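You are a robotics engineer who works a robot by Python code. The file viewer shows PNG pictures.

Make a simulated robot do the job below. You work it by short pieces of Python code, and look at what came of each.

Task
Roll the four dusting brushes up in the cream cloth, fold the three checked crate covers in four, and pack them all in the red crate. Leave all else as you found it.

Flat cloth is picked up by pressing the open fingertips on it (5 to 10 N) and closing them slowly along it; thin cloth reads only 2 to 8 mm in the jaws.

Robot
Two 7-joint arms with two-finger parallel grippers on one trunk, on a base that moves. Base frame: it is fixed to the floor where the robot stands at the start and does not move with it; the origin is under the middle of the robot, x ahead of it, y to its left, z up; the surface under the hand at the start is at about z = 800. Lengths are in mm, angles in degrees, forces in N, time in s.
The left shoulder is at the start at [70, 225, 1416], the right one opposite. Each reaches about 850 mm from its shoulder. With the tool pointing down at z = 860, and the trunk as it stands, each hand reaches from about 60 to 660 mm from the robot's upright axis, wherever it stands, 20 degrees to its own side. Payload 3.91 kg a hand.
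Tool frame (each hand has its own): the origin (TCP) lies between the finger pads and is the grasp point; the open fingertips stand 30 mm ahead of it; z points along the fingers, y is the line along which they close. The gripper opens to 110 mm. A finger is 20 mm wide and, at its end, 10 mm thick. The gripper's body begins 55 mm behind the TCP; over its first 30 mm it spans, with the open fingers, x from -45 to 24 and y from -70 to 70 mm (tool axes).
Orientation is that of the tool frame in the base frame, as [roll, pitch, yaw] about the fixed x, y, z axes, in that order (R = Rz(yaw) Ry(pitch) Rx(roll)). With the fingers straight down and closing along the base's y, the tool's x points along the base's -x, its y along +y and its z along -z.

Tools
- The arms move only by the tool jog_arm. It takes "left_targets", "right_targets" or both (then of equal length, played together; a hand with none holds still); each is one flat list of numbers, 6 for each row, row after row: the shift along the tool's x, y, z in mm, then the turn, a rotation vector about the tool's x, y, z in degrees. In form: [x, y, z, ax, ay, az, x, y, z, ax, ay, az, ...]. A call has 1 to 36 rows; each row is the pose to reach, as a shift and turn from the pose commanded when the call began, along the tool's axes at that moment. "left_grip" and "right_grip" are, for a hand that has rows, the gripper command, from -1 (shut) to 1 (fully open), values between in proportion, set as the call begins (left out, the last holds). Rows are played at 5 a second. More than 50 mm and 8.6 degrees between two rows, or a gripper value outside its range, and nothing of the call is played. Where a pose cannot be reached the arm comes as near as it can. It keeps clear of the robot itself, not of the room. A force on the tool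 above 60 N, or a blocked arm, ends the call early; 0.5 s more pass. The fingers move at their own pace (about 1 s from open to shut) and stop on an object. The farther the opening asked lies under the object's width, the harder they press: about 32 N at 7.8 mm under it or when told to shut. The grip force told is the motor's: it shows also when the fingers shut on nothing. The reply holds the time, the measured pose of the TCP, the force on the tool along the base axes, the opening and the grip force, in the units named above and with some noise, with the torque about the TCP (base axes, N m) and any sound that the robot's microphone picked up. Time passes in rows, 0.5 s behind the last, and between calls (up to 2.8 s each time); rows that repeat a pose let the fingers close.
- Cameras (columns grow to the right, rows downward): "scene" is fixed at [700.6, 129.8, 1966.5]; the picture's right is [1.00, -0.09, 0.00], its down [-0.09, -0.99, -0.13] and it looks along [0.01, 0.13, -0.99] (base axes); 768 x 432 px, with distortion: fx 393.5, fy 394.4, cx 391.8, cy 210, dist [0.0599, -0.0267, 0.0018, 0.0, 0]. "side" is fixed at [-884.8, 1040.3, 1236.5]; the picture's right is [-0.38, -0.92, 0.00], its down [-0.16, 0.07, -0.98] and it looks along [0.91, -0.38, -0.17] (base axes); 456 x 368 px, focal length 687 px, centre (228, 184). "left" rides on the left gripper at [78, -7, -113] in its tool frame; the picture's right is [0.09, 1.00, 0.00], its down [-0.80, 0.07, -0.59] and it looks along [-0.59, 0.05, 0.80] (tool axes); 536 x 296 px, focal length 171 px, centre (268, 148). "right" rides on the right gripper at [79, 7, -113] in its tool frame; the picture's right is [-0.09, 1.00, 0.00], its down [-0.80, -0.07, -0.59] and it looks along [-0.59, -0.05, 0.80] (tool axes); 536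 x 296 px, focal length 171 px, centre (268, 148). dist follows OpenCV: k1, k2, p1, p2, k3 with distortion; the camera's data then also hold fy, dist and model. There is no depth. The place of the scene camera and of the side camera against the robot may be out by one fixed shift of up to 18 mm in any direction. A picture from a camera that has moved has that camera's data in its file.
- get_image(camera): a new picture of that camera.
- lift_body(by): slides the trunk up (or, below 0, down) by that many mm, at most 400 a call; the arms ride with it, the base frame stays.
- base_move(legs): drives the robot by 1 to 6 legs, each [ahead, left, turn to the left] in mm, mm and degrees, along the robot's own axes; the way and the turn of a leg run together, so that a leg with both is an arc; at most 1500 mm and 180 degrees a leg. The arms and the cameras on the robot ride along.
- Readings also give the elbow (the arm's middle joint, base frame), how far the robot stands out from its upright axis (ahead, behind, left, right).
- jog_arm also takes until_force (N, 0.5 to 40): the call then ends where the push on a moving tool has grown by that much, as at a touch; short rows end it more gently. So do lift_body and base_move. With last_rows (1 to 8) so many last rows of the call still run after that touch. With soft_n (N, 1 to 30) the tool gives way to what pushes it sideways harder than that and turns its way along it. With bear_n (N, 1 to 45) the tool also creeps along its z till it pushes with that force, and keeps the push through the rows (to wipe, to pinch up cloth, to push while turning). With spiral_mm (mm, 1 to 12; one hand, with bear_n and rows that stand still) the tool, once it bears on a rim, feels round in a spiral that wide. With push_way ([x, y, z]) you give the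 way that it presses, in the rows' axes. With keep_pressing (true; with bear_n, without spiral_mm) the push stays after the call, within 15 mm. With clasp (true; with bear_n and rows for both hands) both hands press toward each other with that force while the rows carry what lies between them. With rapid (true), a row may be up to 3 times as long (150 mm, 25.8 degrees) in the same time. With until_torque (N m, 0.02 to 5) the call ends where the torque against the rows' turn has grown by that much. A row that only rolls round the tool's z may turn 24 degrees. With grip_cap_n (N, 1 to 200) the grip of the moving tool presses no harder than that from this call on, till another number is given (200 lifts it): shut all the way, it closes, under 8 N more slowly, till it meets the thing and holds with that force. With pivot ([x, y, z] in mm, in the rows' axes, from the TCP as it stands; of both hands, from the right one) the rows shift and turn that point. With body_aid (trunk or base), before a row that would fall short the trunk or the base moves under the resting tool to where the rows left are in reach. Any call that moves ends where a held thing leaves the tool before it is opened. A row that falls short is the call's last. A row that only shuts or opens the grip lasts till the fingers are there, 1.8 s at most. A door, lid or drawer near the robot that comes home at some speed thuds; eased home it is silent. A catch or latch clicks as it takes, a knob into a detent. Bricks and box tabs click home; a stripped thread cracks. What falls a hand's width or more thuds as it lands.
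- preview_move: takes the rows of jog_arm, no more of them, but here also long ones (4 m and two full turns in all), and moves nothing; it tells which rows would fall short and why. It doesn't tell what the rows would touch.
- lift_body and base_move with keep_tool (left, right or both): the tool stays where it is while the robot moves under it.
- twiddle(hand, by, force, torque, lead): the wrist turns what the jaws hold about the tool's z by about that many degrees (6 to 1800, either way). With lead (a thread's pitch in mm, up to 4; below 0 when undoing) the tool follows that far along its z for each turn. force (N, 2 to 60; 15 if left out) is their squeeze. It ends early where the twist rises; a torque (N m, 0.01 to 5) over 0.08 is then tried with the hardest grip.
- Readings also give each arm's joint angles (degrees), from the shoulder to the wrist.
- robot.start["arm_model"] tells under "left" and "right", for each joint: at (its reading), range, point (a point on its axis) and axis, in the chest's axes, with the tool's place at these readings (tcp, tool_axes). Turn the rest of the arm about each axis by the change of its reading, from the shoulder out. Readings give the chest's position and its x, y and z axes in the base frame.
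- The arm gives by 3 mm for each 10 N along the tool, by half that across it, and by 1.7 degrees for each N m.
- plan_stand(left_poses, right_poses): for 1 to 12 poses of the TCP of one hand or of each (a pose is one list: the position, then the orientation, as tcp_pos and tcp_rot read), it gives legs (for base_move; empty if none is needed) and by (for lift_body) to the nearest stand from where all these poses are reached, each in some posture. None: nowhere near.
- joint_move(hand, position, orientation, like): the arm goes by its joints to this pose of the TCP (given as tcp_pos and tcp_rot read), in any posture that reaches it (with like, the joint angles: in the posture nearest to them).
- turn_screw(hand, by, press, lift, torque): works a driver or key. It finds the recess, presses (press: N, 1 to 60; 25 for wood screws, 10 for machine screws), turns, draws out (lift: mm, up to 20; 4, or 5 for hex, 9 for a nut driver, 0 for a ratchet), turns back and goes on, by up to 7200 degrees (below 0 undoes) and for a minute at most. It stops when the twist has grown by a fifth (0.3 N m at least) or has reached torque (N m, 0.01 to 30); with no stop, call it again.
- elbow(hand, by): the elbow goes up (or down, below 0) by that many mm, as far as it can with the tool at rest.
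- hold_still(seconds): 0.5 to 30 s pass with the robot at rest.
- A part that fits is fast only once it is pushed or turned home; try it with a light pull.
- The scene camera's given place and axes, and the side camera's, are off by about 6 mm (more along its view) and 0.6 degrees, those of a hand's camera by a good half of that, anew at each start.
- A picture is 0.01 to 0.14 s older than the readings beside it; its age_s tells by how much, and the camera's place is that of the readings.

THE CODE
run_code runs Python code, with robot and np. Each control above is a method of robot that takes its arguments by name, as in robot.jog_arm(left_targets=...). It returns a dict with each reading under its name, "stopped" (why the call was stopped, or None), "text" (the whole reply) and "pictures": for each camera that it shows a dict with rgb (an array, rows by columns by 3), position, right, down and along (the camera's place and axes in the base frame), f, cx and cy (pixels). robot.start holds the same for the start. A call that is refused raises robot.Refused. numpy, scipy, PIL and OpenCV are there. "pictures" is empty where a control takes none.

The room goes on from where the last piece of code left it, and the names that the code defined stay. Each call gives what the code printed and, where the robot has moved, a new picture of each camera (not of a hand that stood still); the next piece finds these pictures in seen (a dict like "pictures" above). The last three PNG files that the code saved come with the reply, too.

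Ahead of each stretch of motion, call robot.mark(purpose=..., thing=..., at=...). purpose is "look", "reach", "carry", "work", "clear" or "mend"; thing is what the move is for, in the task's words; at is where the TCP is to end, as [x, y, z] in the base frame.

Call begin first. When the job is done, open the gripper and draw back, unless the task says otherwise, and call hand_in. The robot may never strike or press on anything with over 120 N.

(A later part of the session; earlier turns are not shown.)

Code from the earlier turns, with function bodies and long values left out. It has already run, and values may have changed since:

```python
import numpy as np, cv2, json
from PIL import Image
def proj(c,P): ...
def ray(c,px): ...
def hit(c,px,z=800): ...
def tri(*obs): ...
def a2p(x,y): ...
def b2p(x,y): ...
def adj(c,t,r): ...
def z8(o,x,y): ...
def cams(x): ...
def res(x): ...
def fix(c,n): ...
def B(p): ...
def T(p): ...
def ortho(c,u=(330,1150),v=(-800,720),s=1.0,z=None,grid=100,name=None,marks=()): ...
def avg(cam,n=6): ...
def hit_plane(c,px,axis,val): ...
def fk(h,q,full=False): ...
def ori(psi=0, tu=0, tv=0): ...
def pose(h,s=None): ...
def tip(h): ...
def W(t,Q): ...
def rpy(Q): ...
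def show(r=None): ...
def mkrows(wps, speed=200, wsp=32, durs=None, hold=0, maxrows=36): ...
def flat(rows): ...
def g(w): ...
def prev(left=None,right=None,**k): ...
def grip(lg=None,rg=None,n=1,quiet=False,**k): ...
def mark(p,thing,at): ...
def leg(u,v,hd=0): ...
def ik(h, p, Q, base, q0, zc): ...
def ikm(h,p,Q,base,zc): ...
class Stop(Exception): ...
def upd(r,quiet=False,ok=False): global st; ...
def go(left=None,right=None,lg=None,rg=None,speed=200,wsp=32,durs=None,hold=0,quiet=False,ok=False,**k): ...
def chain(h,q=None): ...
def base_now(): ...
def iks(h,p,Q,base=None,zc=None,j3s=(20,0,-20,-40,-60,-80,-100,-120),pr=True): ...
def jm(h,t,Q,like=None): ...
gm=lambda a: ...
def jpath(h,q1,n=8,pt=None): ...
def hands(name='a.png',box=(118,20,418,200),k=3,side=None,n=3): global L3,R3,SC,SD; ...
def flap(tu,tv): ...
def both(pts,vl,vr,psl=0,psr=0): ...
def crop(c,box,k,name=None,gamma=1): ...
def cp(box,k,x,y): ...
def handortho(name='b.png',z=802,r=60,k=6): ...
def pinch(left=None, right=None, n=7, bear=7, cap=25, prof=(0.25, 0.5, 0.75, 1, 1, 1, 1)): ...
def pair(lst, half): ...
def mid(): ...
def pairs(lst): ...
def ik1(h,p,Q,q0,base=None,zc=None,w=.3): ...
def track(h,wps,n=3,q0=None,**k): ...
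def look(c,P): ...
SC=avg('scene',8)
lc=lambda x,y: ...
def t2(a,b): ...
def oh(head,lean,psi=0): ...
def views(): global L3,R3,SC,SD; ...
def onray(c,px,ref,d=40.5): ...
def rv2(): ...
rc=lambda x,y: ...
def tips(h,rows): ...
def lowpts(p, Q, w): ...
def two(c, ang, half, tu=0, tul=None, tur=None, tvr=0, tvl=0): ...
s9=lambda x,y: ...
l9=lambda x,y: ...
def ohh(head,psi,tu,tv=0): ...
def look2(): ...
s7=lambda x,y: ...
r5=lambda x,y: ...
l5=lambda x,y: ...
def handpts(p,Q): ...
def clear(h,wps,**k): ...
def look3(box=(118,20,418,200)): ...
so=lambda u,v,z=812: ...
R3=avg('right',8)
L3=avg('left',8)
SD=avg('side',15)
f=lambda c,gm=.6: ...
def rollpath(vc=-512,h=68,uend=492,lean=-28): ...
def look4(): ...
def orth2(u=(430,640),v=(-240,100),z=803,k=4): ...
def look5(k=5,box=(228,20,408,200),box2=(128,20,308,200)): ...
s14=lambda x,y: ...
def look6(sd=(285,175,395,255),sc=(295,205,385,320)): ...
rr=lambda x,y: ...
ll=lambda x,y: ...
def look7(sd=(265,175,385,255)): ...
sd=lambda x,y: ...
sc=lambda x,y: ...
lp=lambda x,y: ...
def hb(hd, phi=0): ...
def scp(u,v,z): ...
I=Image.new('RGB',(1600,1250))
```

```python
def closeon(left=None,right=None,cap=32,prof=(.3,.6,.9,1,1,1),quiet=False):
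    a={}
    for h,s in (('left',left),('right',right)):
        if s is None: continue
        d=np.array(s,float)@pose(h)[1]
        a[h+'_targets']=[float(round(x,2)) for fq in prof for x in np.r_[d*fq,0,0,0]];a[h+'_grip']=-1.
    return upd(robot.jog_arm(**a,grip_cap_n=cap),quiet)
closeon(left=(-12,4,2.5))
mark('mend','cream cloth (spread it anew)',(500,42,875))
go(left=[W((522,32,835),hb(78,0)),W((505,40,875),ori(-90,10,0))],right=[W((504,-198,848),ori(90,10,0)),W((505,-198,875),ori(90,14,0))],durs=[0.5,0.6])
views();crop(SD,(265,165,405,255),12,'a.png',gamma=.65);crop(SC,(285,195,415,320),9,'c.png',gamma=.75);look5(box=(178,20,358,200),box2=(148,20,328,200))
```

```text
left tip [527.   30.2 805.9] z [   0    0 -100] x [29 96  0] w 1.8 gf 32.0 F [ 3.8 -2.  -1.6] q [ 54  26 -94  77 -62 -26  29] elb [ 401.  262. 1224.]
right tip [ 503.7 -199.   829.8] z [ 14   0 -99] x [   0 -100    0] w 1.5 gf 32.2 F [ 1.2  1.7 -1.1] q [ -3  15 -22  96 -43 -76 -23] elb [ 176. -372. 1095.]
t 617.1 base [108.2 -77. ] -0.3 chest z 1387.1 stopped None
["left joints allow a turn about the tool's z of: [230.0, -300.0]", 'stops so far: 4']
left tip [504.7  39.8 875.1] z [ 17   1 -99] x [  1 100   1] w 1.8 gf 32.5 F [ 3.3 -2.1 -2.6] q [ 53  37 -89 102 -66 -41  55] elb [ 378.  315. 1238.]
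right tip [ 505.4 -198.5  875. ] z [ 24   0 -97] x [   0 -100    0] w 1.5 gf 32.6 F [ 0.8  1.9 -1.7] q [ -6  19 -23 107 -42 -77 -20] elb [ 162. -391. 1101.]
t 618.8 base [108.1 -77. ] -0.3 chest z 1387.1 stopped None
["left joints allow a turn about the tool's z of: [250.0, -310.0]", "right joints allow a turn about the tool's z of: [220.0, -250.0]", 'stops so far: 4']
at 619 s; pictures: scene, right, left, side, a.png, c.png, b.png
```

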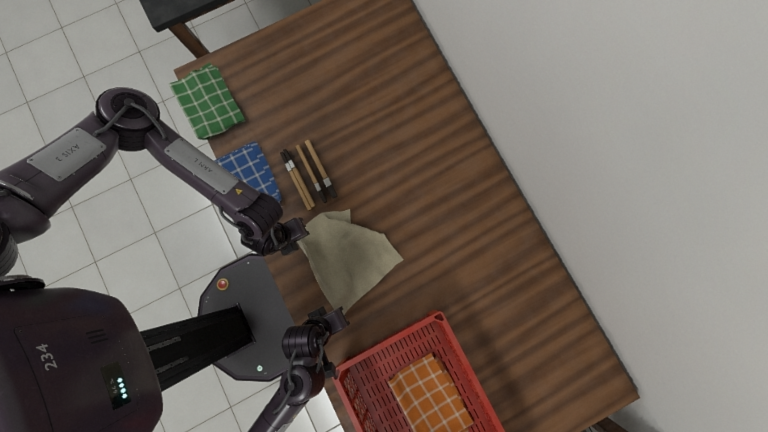

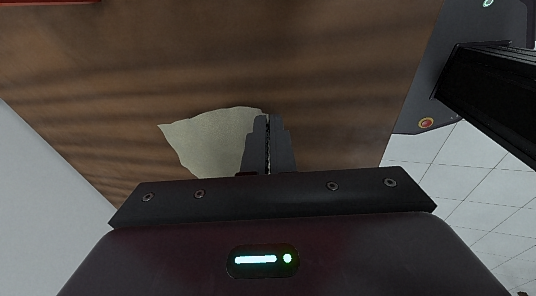

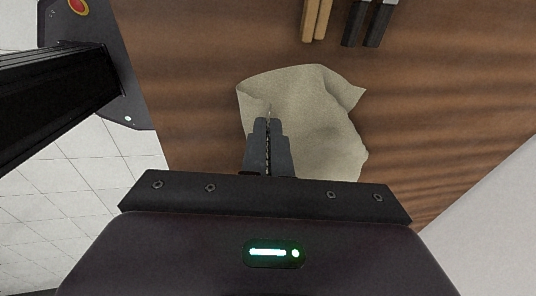

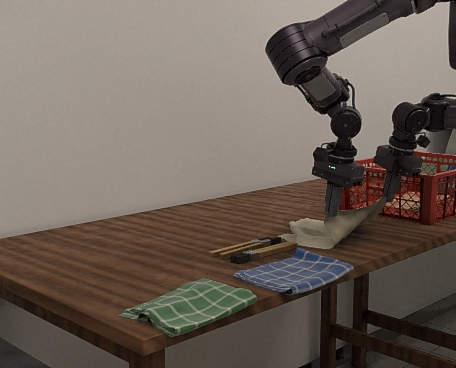

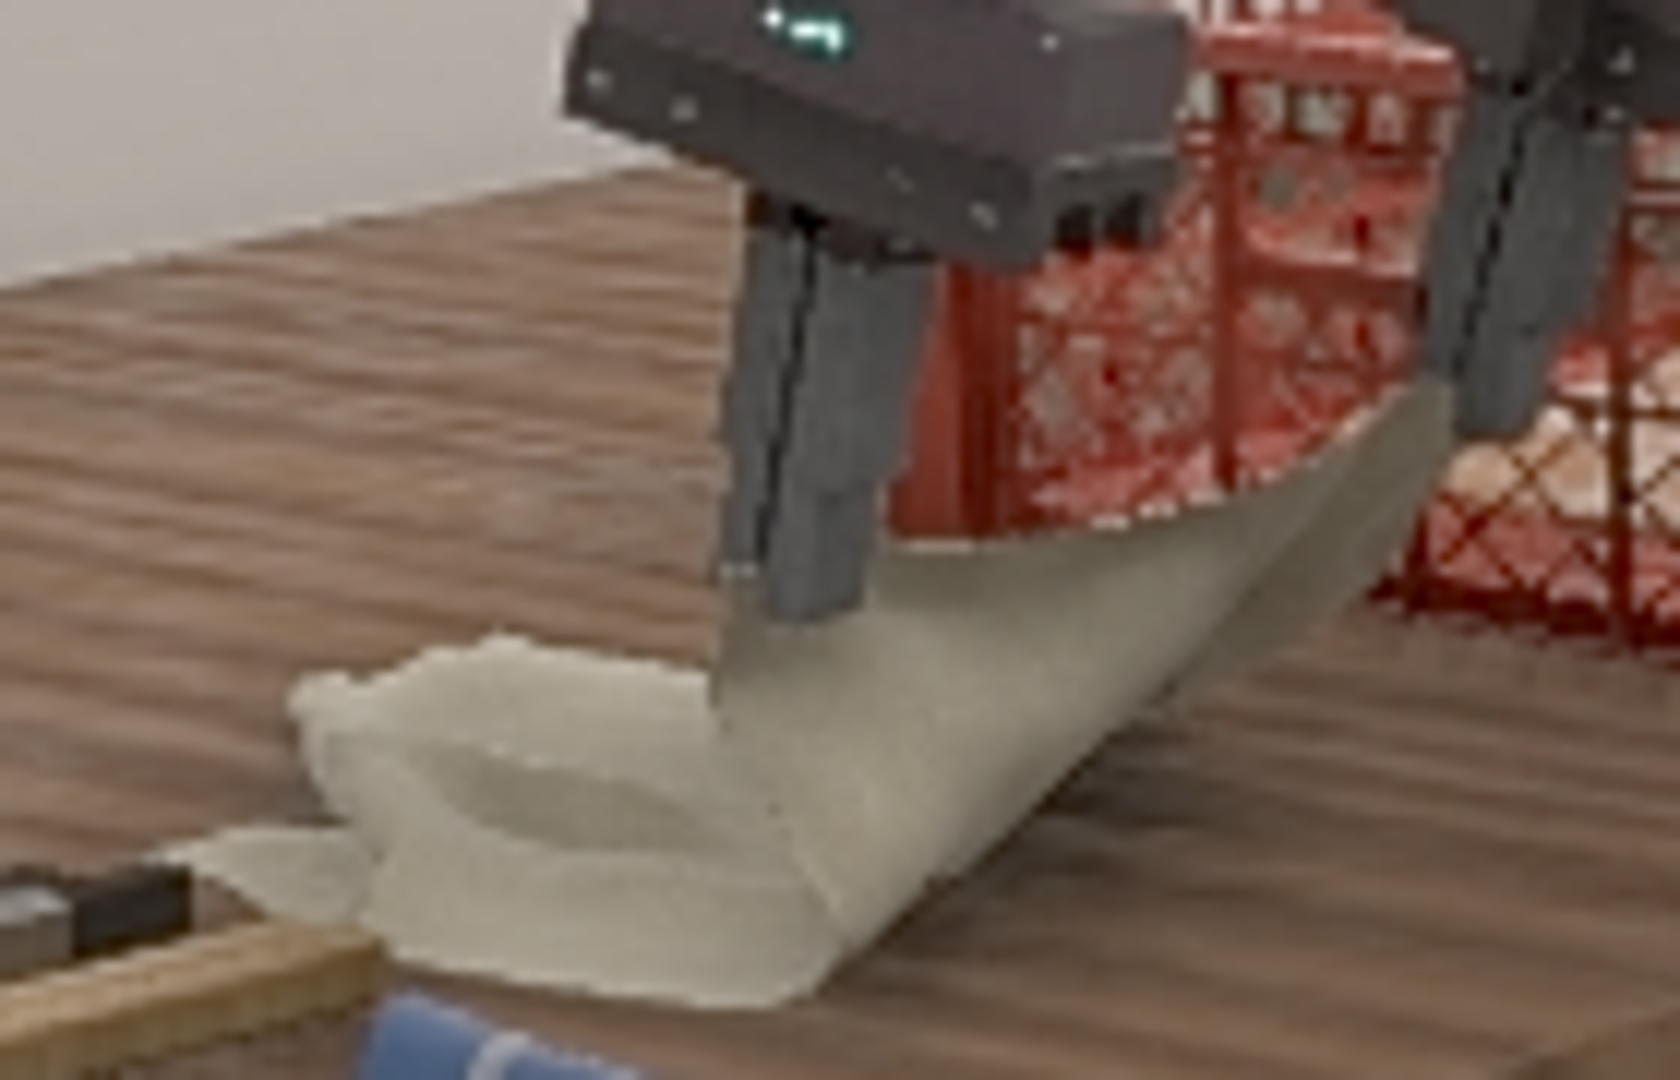

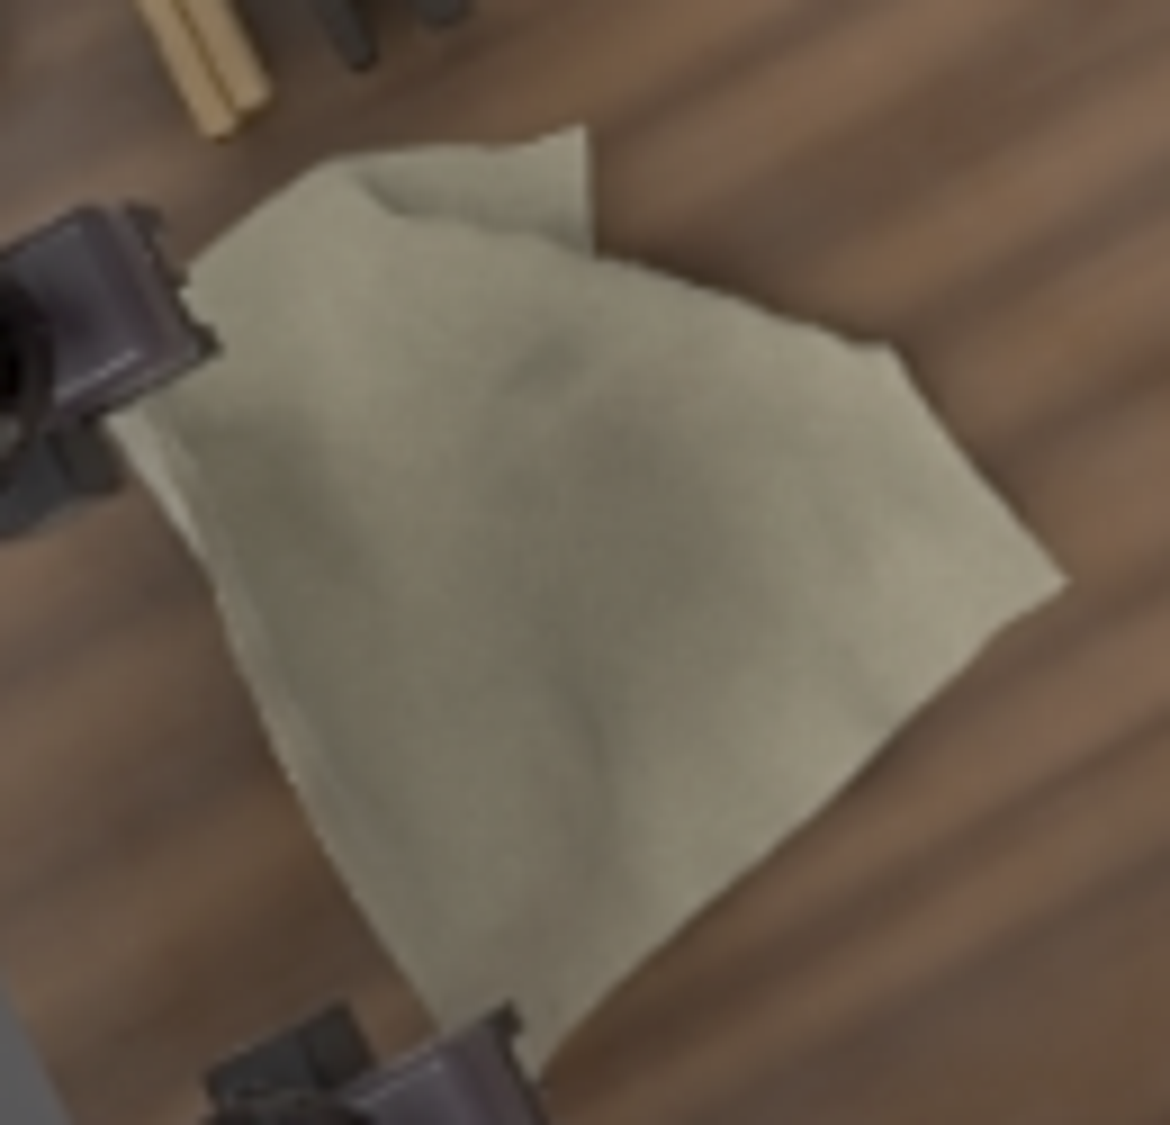

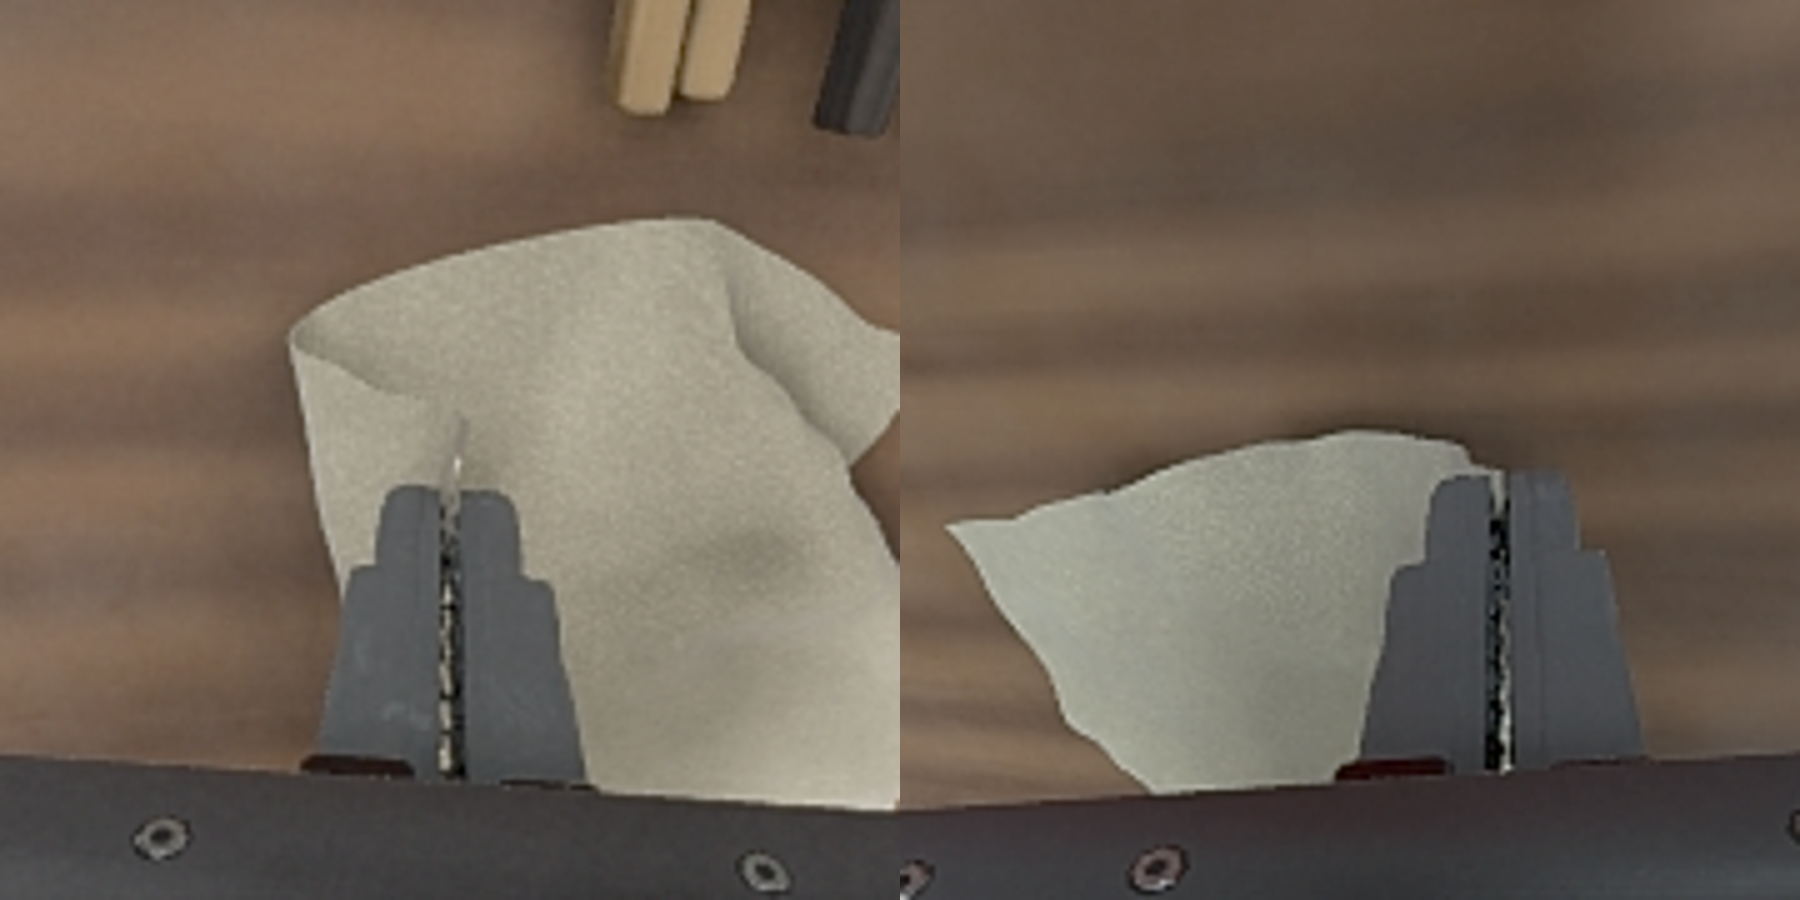

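```python
mark('mend','cream cloth (spread it anew)',(690,58,1090))
L=[W((520,50,950),ori(-90,28,0)),W((600,57,1050),ori(-90,46,0)),W((690,58,1092),ori(-90,55,0))]
R=[W((520,-194,950),ori(90,30,0)),W((600,-188,1050),ori(90,46,0)),W((690,-187,1092),ori(90,55,0))]
go(left=L,right=R,durs=[0.8,0.9,1.0])
views();crop(SD,(200,60,420,260),6,'a.png',gamma=.65);crop(SC,(285,175,435,320),8,'c.png',gamma=.75)
```

```text
left tip [ 689.    59.9 1092.7] z [ 82   0 -57] x [ -1 100  -1] w 1.8 gf 31.8 F [ 0.2 -2.1 -2.4] q [ 76  50 -96 117 -34 -61  35] elb [ 377.  366. 1334.]
right tip [ 689.9 -187.5 1091.7] z [ 82   0 -58] x [   0 -100    0] w 1.5 gf 32.0 F [-0.1  2.6 -2. ] q [ 37  44 -60 116  -9 -69 -13] elb [ 320. -496. 1210.]
t 622.2 base [108.2 -77. ] -0.3 chest z 1387.0 stopped None
["left joints allow a turn about the tool's z of: [250.0, -290.0]", "right joints allow a turn about the tool's z of: [190.0, -260.0]", 'stops so far: 4']
at 625 s; pictures: scene, right, left, side, a.png, c.png
```

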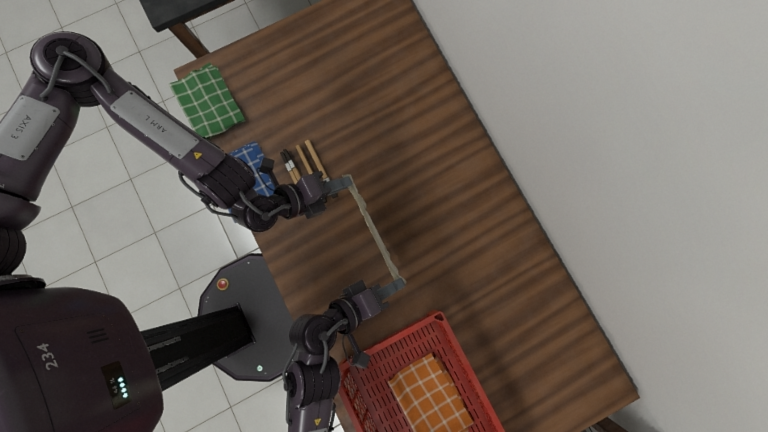

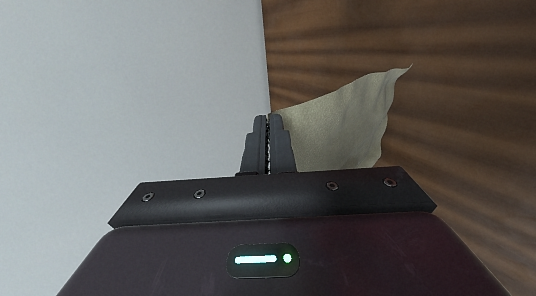

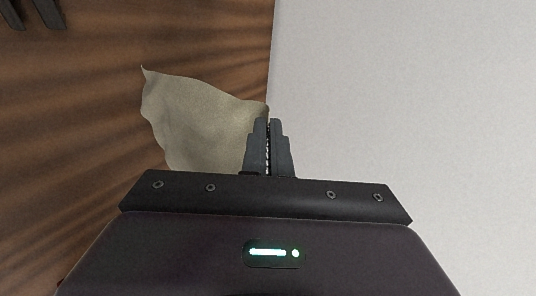

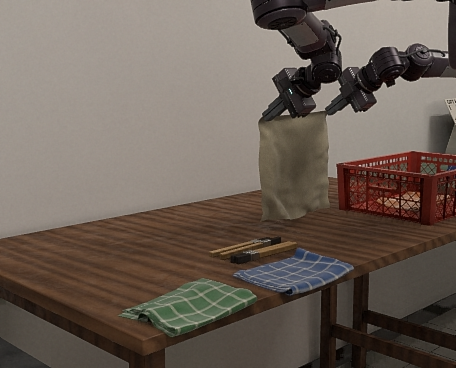

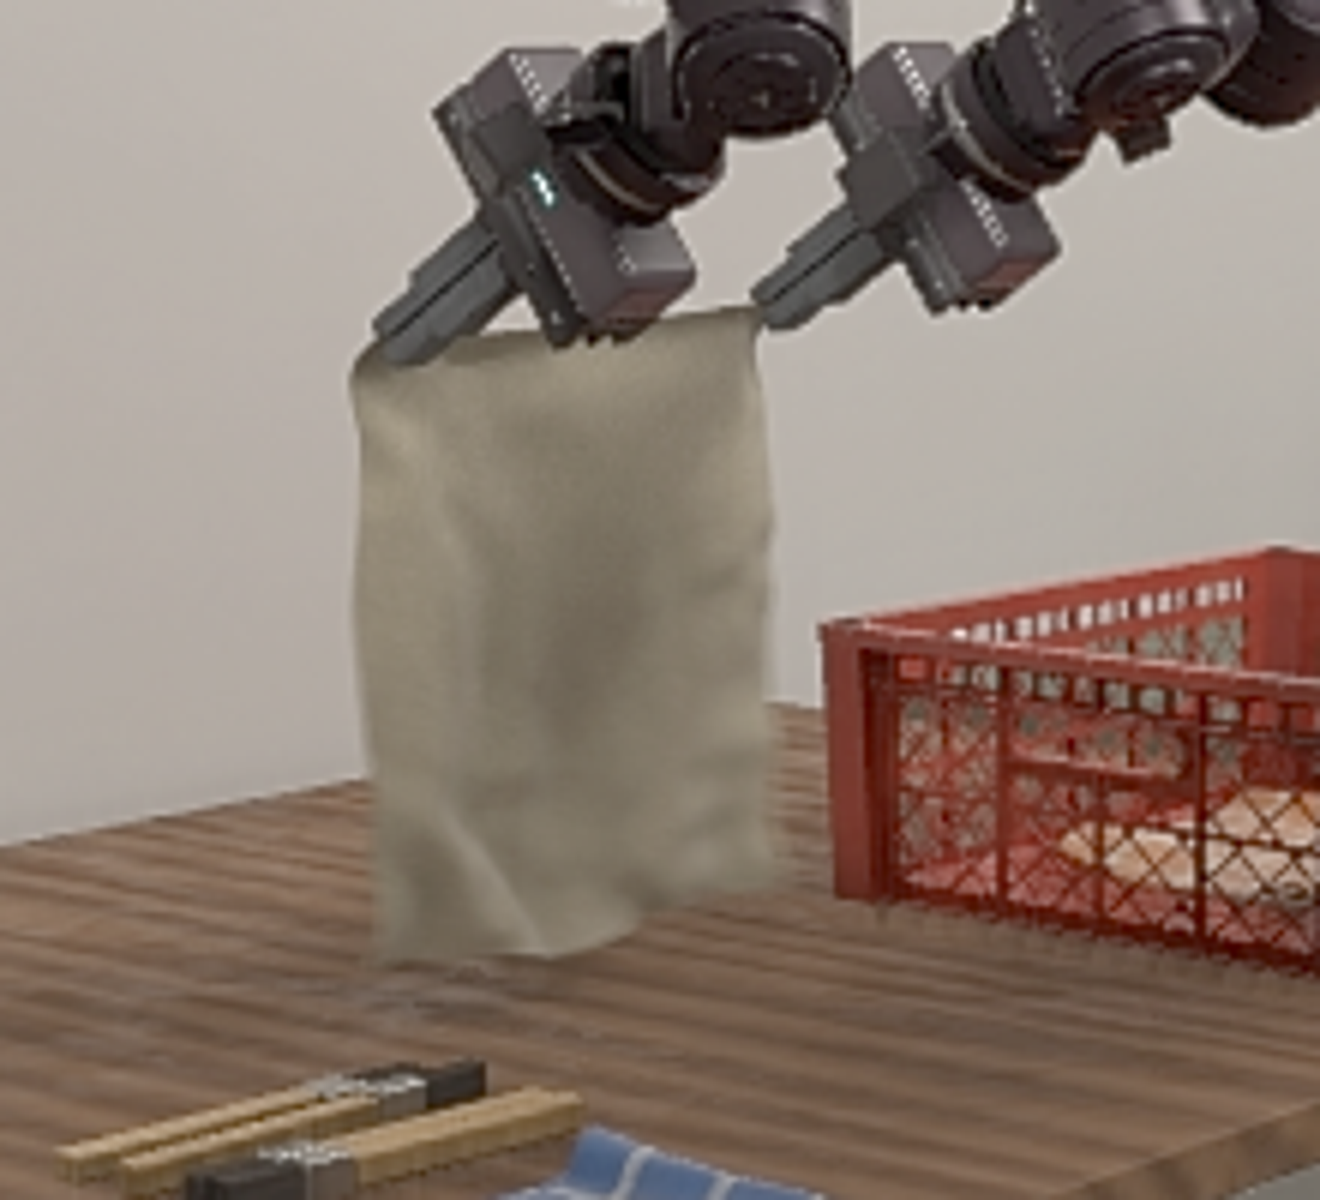

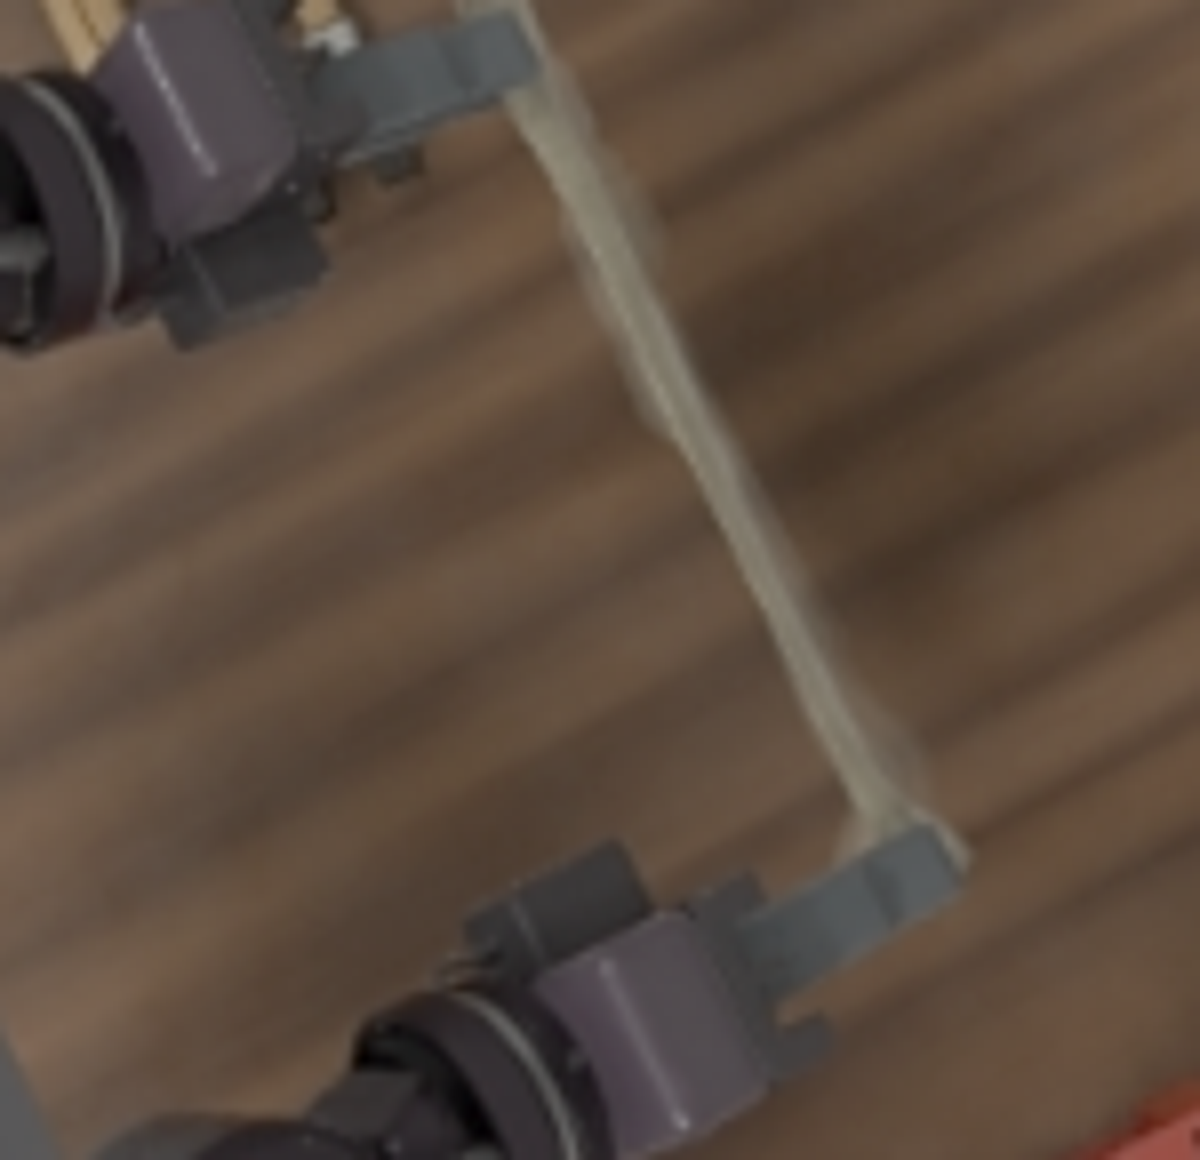

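```python
mark('mend','cream cloth (lay it flat)',(420,58,813))
L,R=both([(668,1066,52),(600,1002,44),(505,905,33),(445,838,26),(420,813,24)],59,-187,-90,90)
go(left=L,right=R,durs=[0.5,0.6,0.8,0.6,0.5])
views()
ortho(SC,(390,750),(-230,330),3,z=804,grid=20,name='a.png');crop(SD,(200,185,420,285),8,'c.png',gamma=.65)
```

```text
left tip [421.5  60.  811.4] z [ 41   0 -91] x [  0 100   0] w 1.8 gf 31.7 F [ 3.2 -2.4 -0.9] q [  55   42 -125  110  -11  -60   34] elb [ 362.  335. 1243.]
right tip [ 421.3 -185.7  812.3] z [ 41  -1 -91] x [  -1 -100    1] w 1.5 gf 32.0 F [2.2 1.4 0.7] q [ 21  44 -90 108   8 -64  -7] elb [ 255. -498. 1174.]
t 628.5 base [108.1 -77. ] -0.3 chest z 1387.2 stopped None
["left joints allow a turn about the tool's z of: [240.0, -270.0]", "right joints allow a turn about the tool's z of: [230.0, -260.0]", 'stops so far: 4']
at 629 s; pictures: scene, right, left, side, a.png, c.png
```

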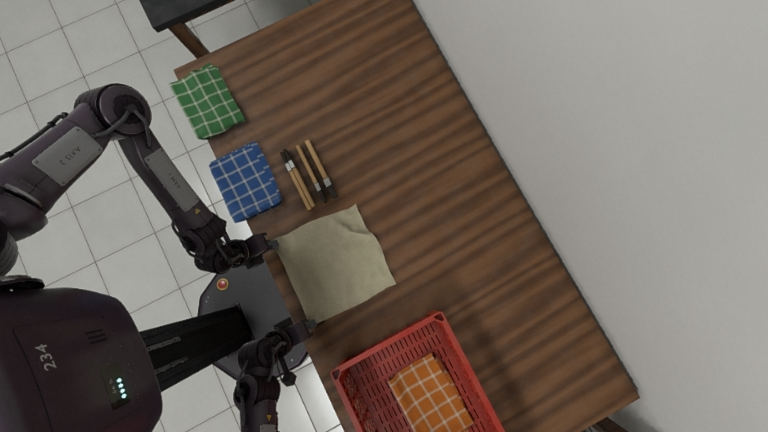

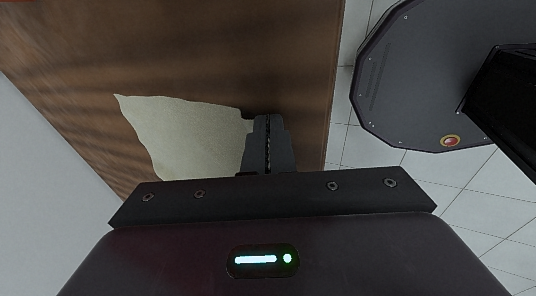

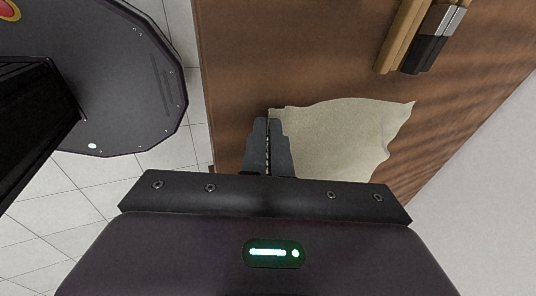

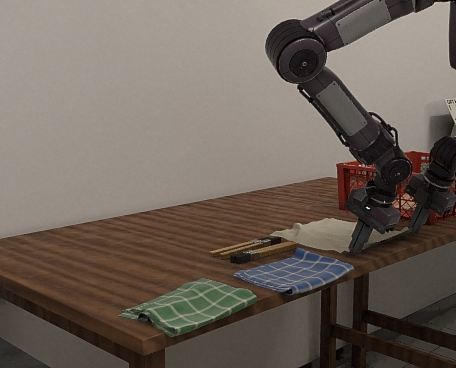

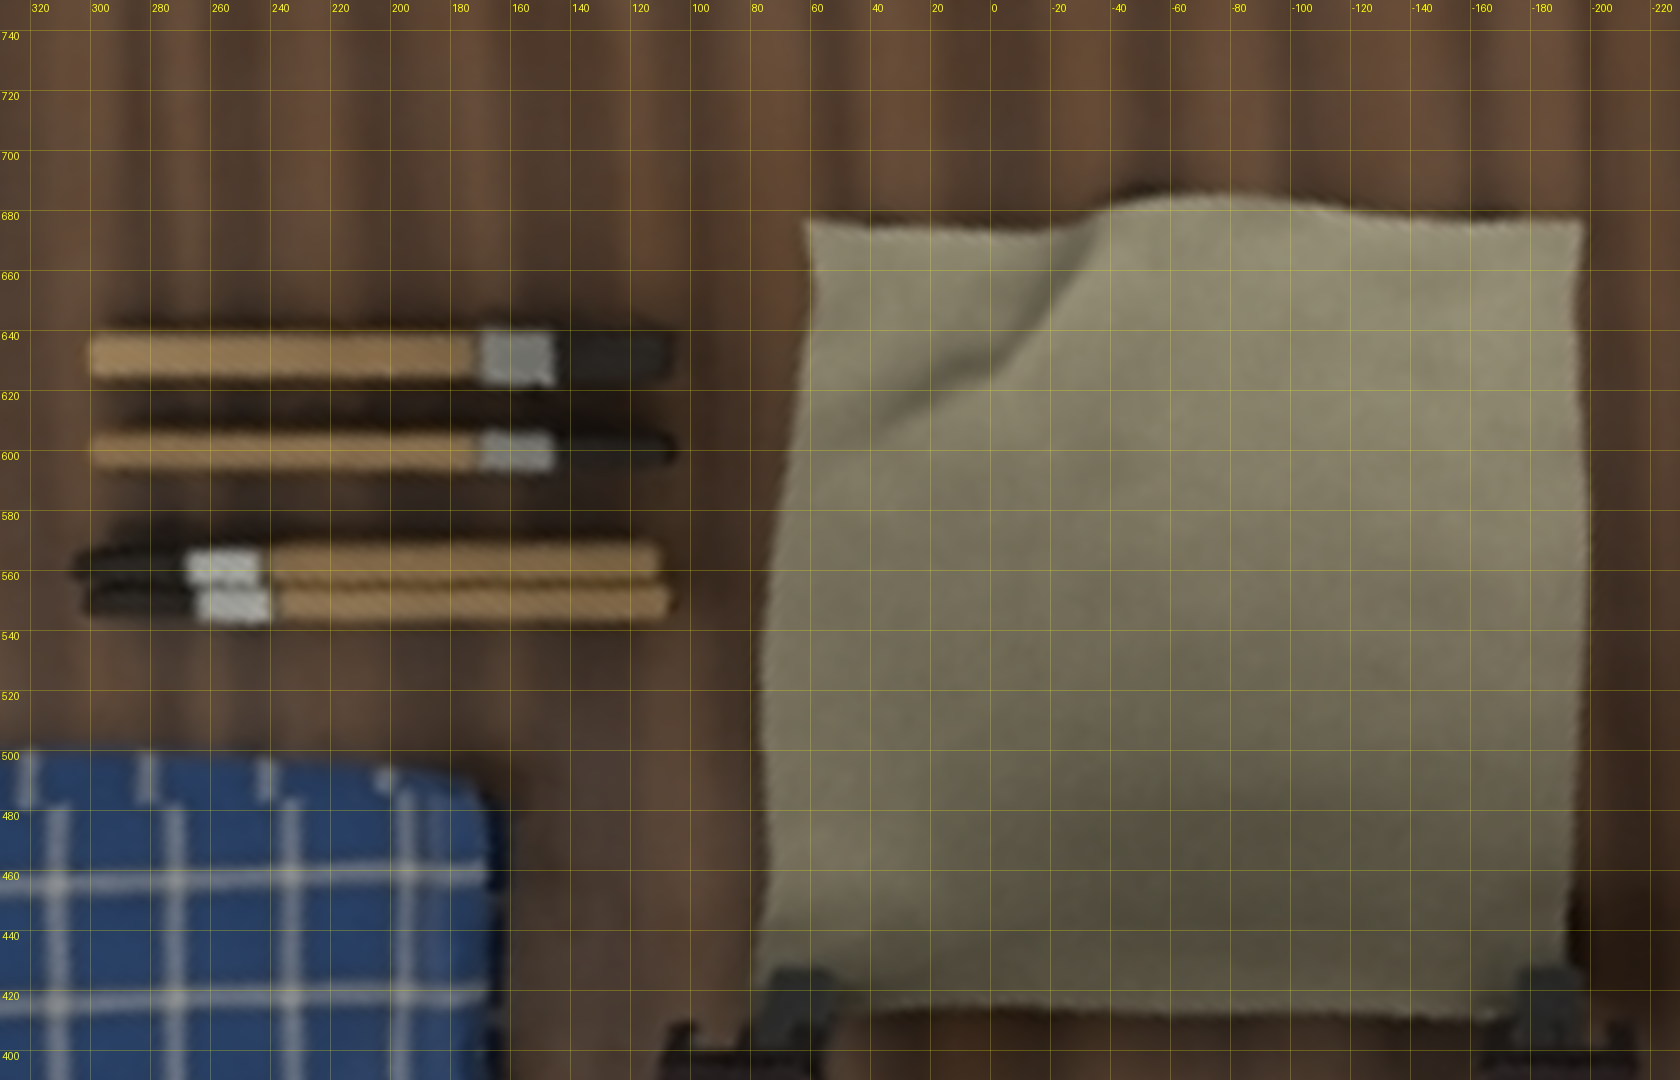

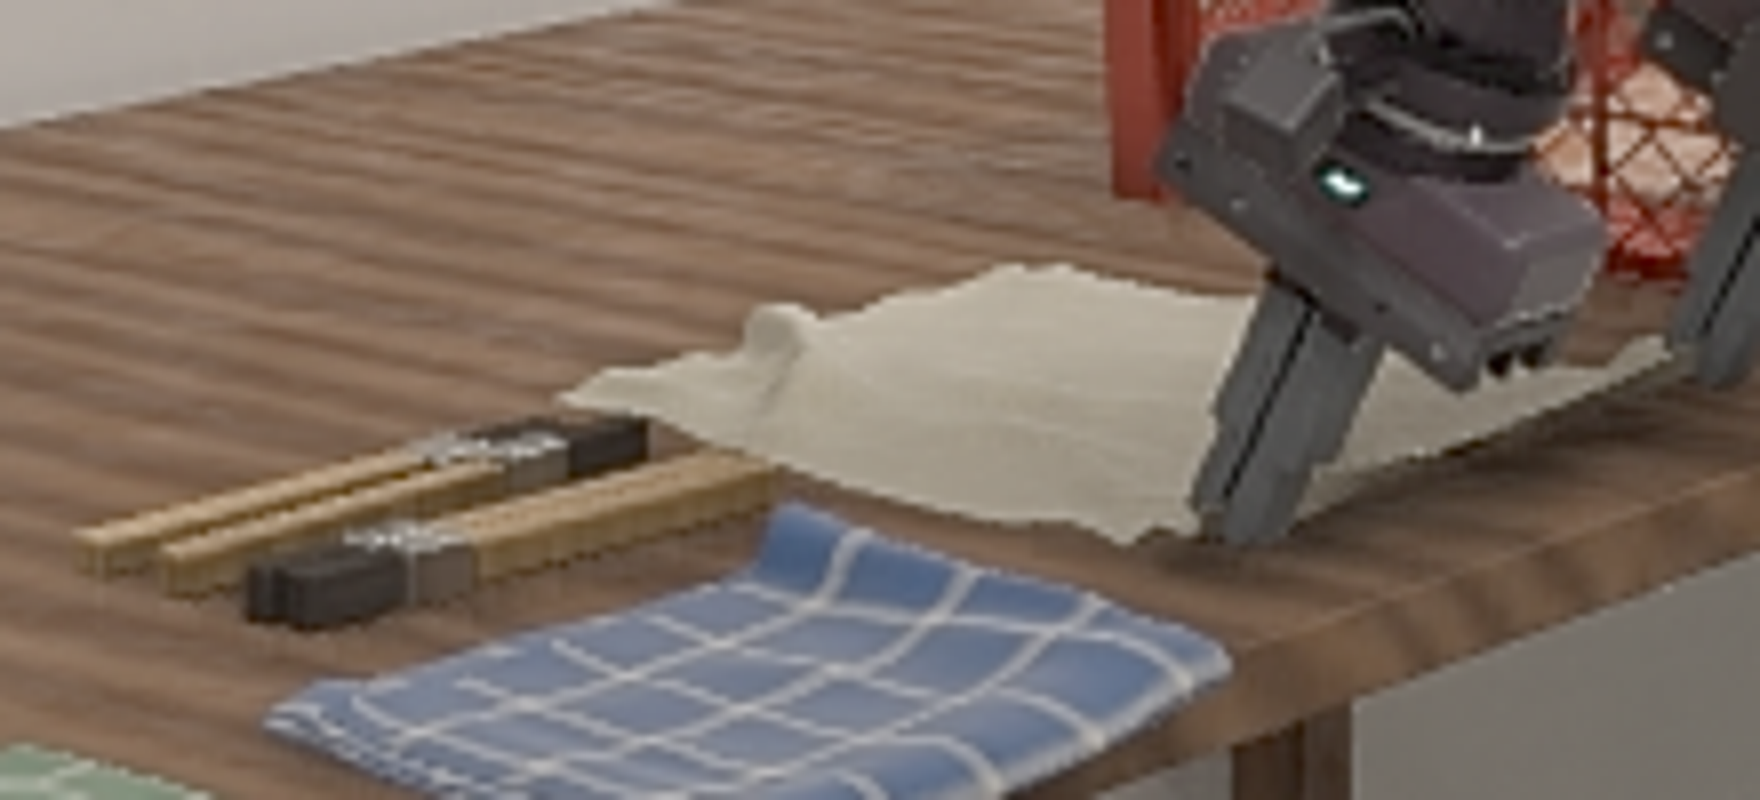

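```python
L,R=both([(365,809,32)],60,-186,-90,90)
prev(left=L,right=R)
prev(left=[W((365,60,809),ori(-90,32,0)),W((350,60,803),ori(-90,45,0)),W((366,60,802),ori(-90,45,0))])
prev(left=[W((365,60,809),ori(-90,32,0)),W((350,60,803),ori(-90,38,0))])
print(np.round(T(hit(L3,(203,100),800.7))),np.round(T(hit(L3,(210,150),800.7))),np.round(T(hit(R3,(336,80),800.7))),np.round(T(hit(R3,(327,150),800.7))))
```

```text
3 rows: every row is in reach
6 rows: every row is in reach
4 rows: every row is in reach
[368.  85. 801.] [368.  35. 801.] [ 368. -225.  801.] [ 368. -160.  801.]
at 629 s; pictures: scene, side
```

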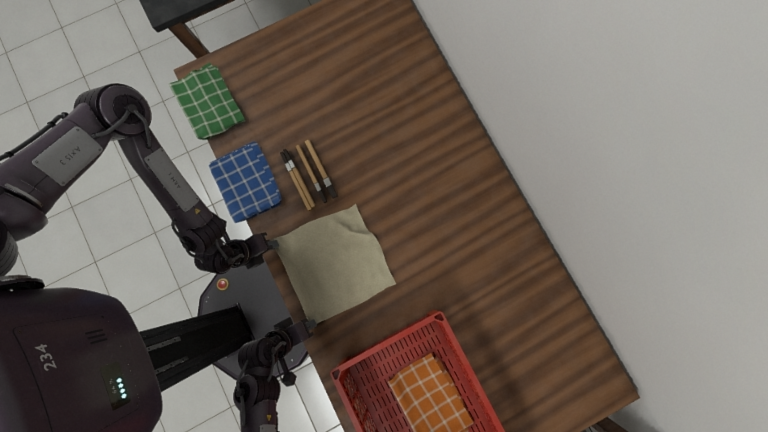

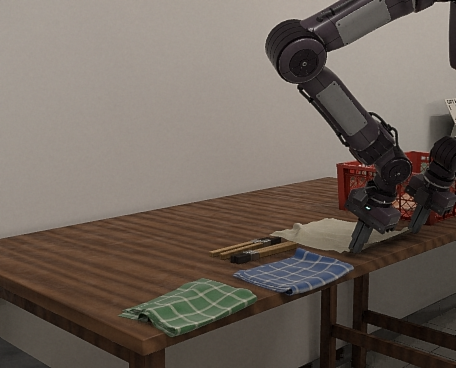

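```python
mark('mend','cream cloth (hem over the table edge)',(362,60,807))
L,R=both([(390,811,32),(362,807,38)],60,-186,-90,90)
go(left=L,right=R,durs=[0.5,0.5],quiet=True)
mark('mend','two brushes',(556,253,830))
go(left=[W((361,60,807),ori(-90,38,0)),W((346,62,822),ori(-90,37,0)),W((372,85,870),ori(-90,28,0)),W((510,220,875),ori(-90,6,0)),W((556,253,845),hb(90,0)),W((556.5,253,828),hb(90,0))],lg=38,durs=[0.5,0.4,0.5,0.9,0.5,0.4])
views()
ortho(SC,(330,690),(-230,330),3,z=804,grid=20,name='a.png');crop(L3,(168,20,368,190),6,'b.png',gamma=.65);crop(SD,(280,185,456,285),9,'c.png',gamma=.65)
```

```text
left tip [555.  254.4 827.6] z [   0   -1 -100] x [  0 100  -1] w 37.6 gf 0.1 F [ 1.8 -0.9 -0.2] q [ 41  52 -68  76 -64 -22  14] elb [ 315.  371. 1242.]
right tip [ 361.9 -185.8  807.3] z [ 61   1 -79] x [   0 -100   -1] w 1.5 gf 32.0 F [ 0.7  1.4 -1.6] q [  27   32 -127  100   72  -60  -35] elb [ 282. -449. 1150.]
t 635.0 base [108.2 -77. ] -0.3 chest z 1388.3 stopped None
["left joints allow a turn about the tool's z of: [210.0, -350.0]", 'stops so far: 4']
at 635 s; pictures: scene, right, left, side, a.png, b.png, c.png
```

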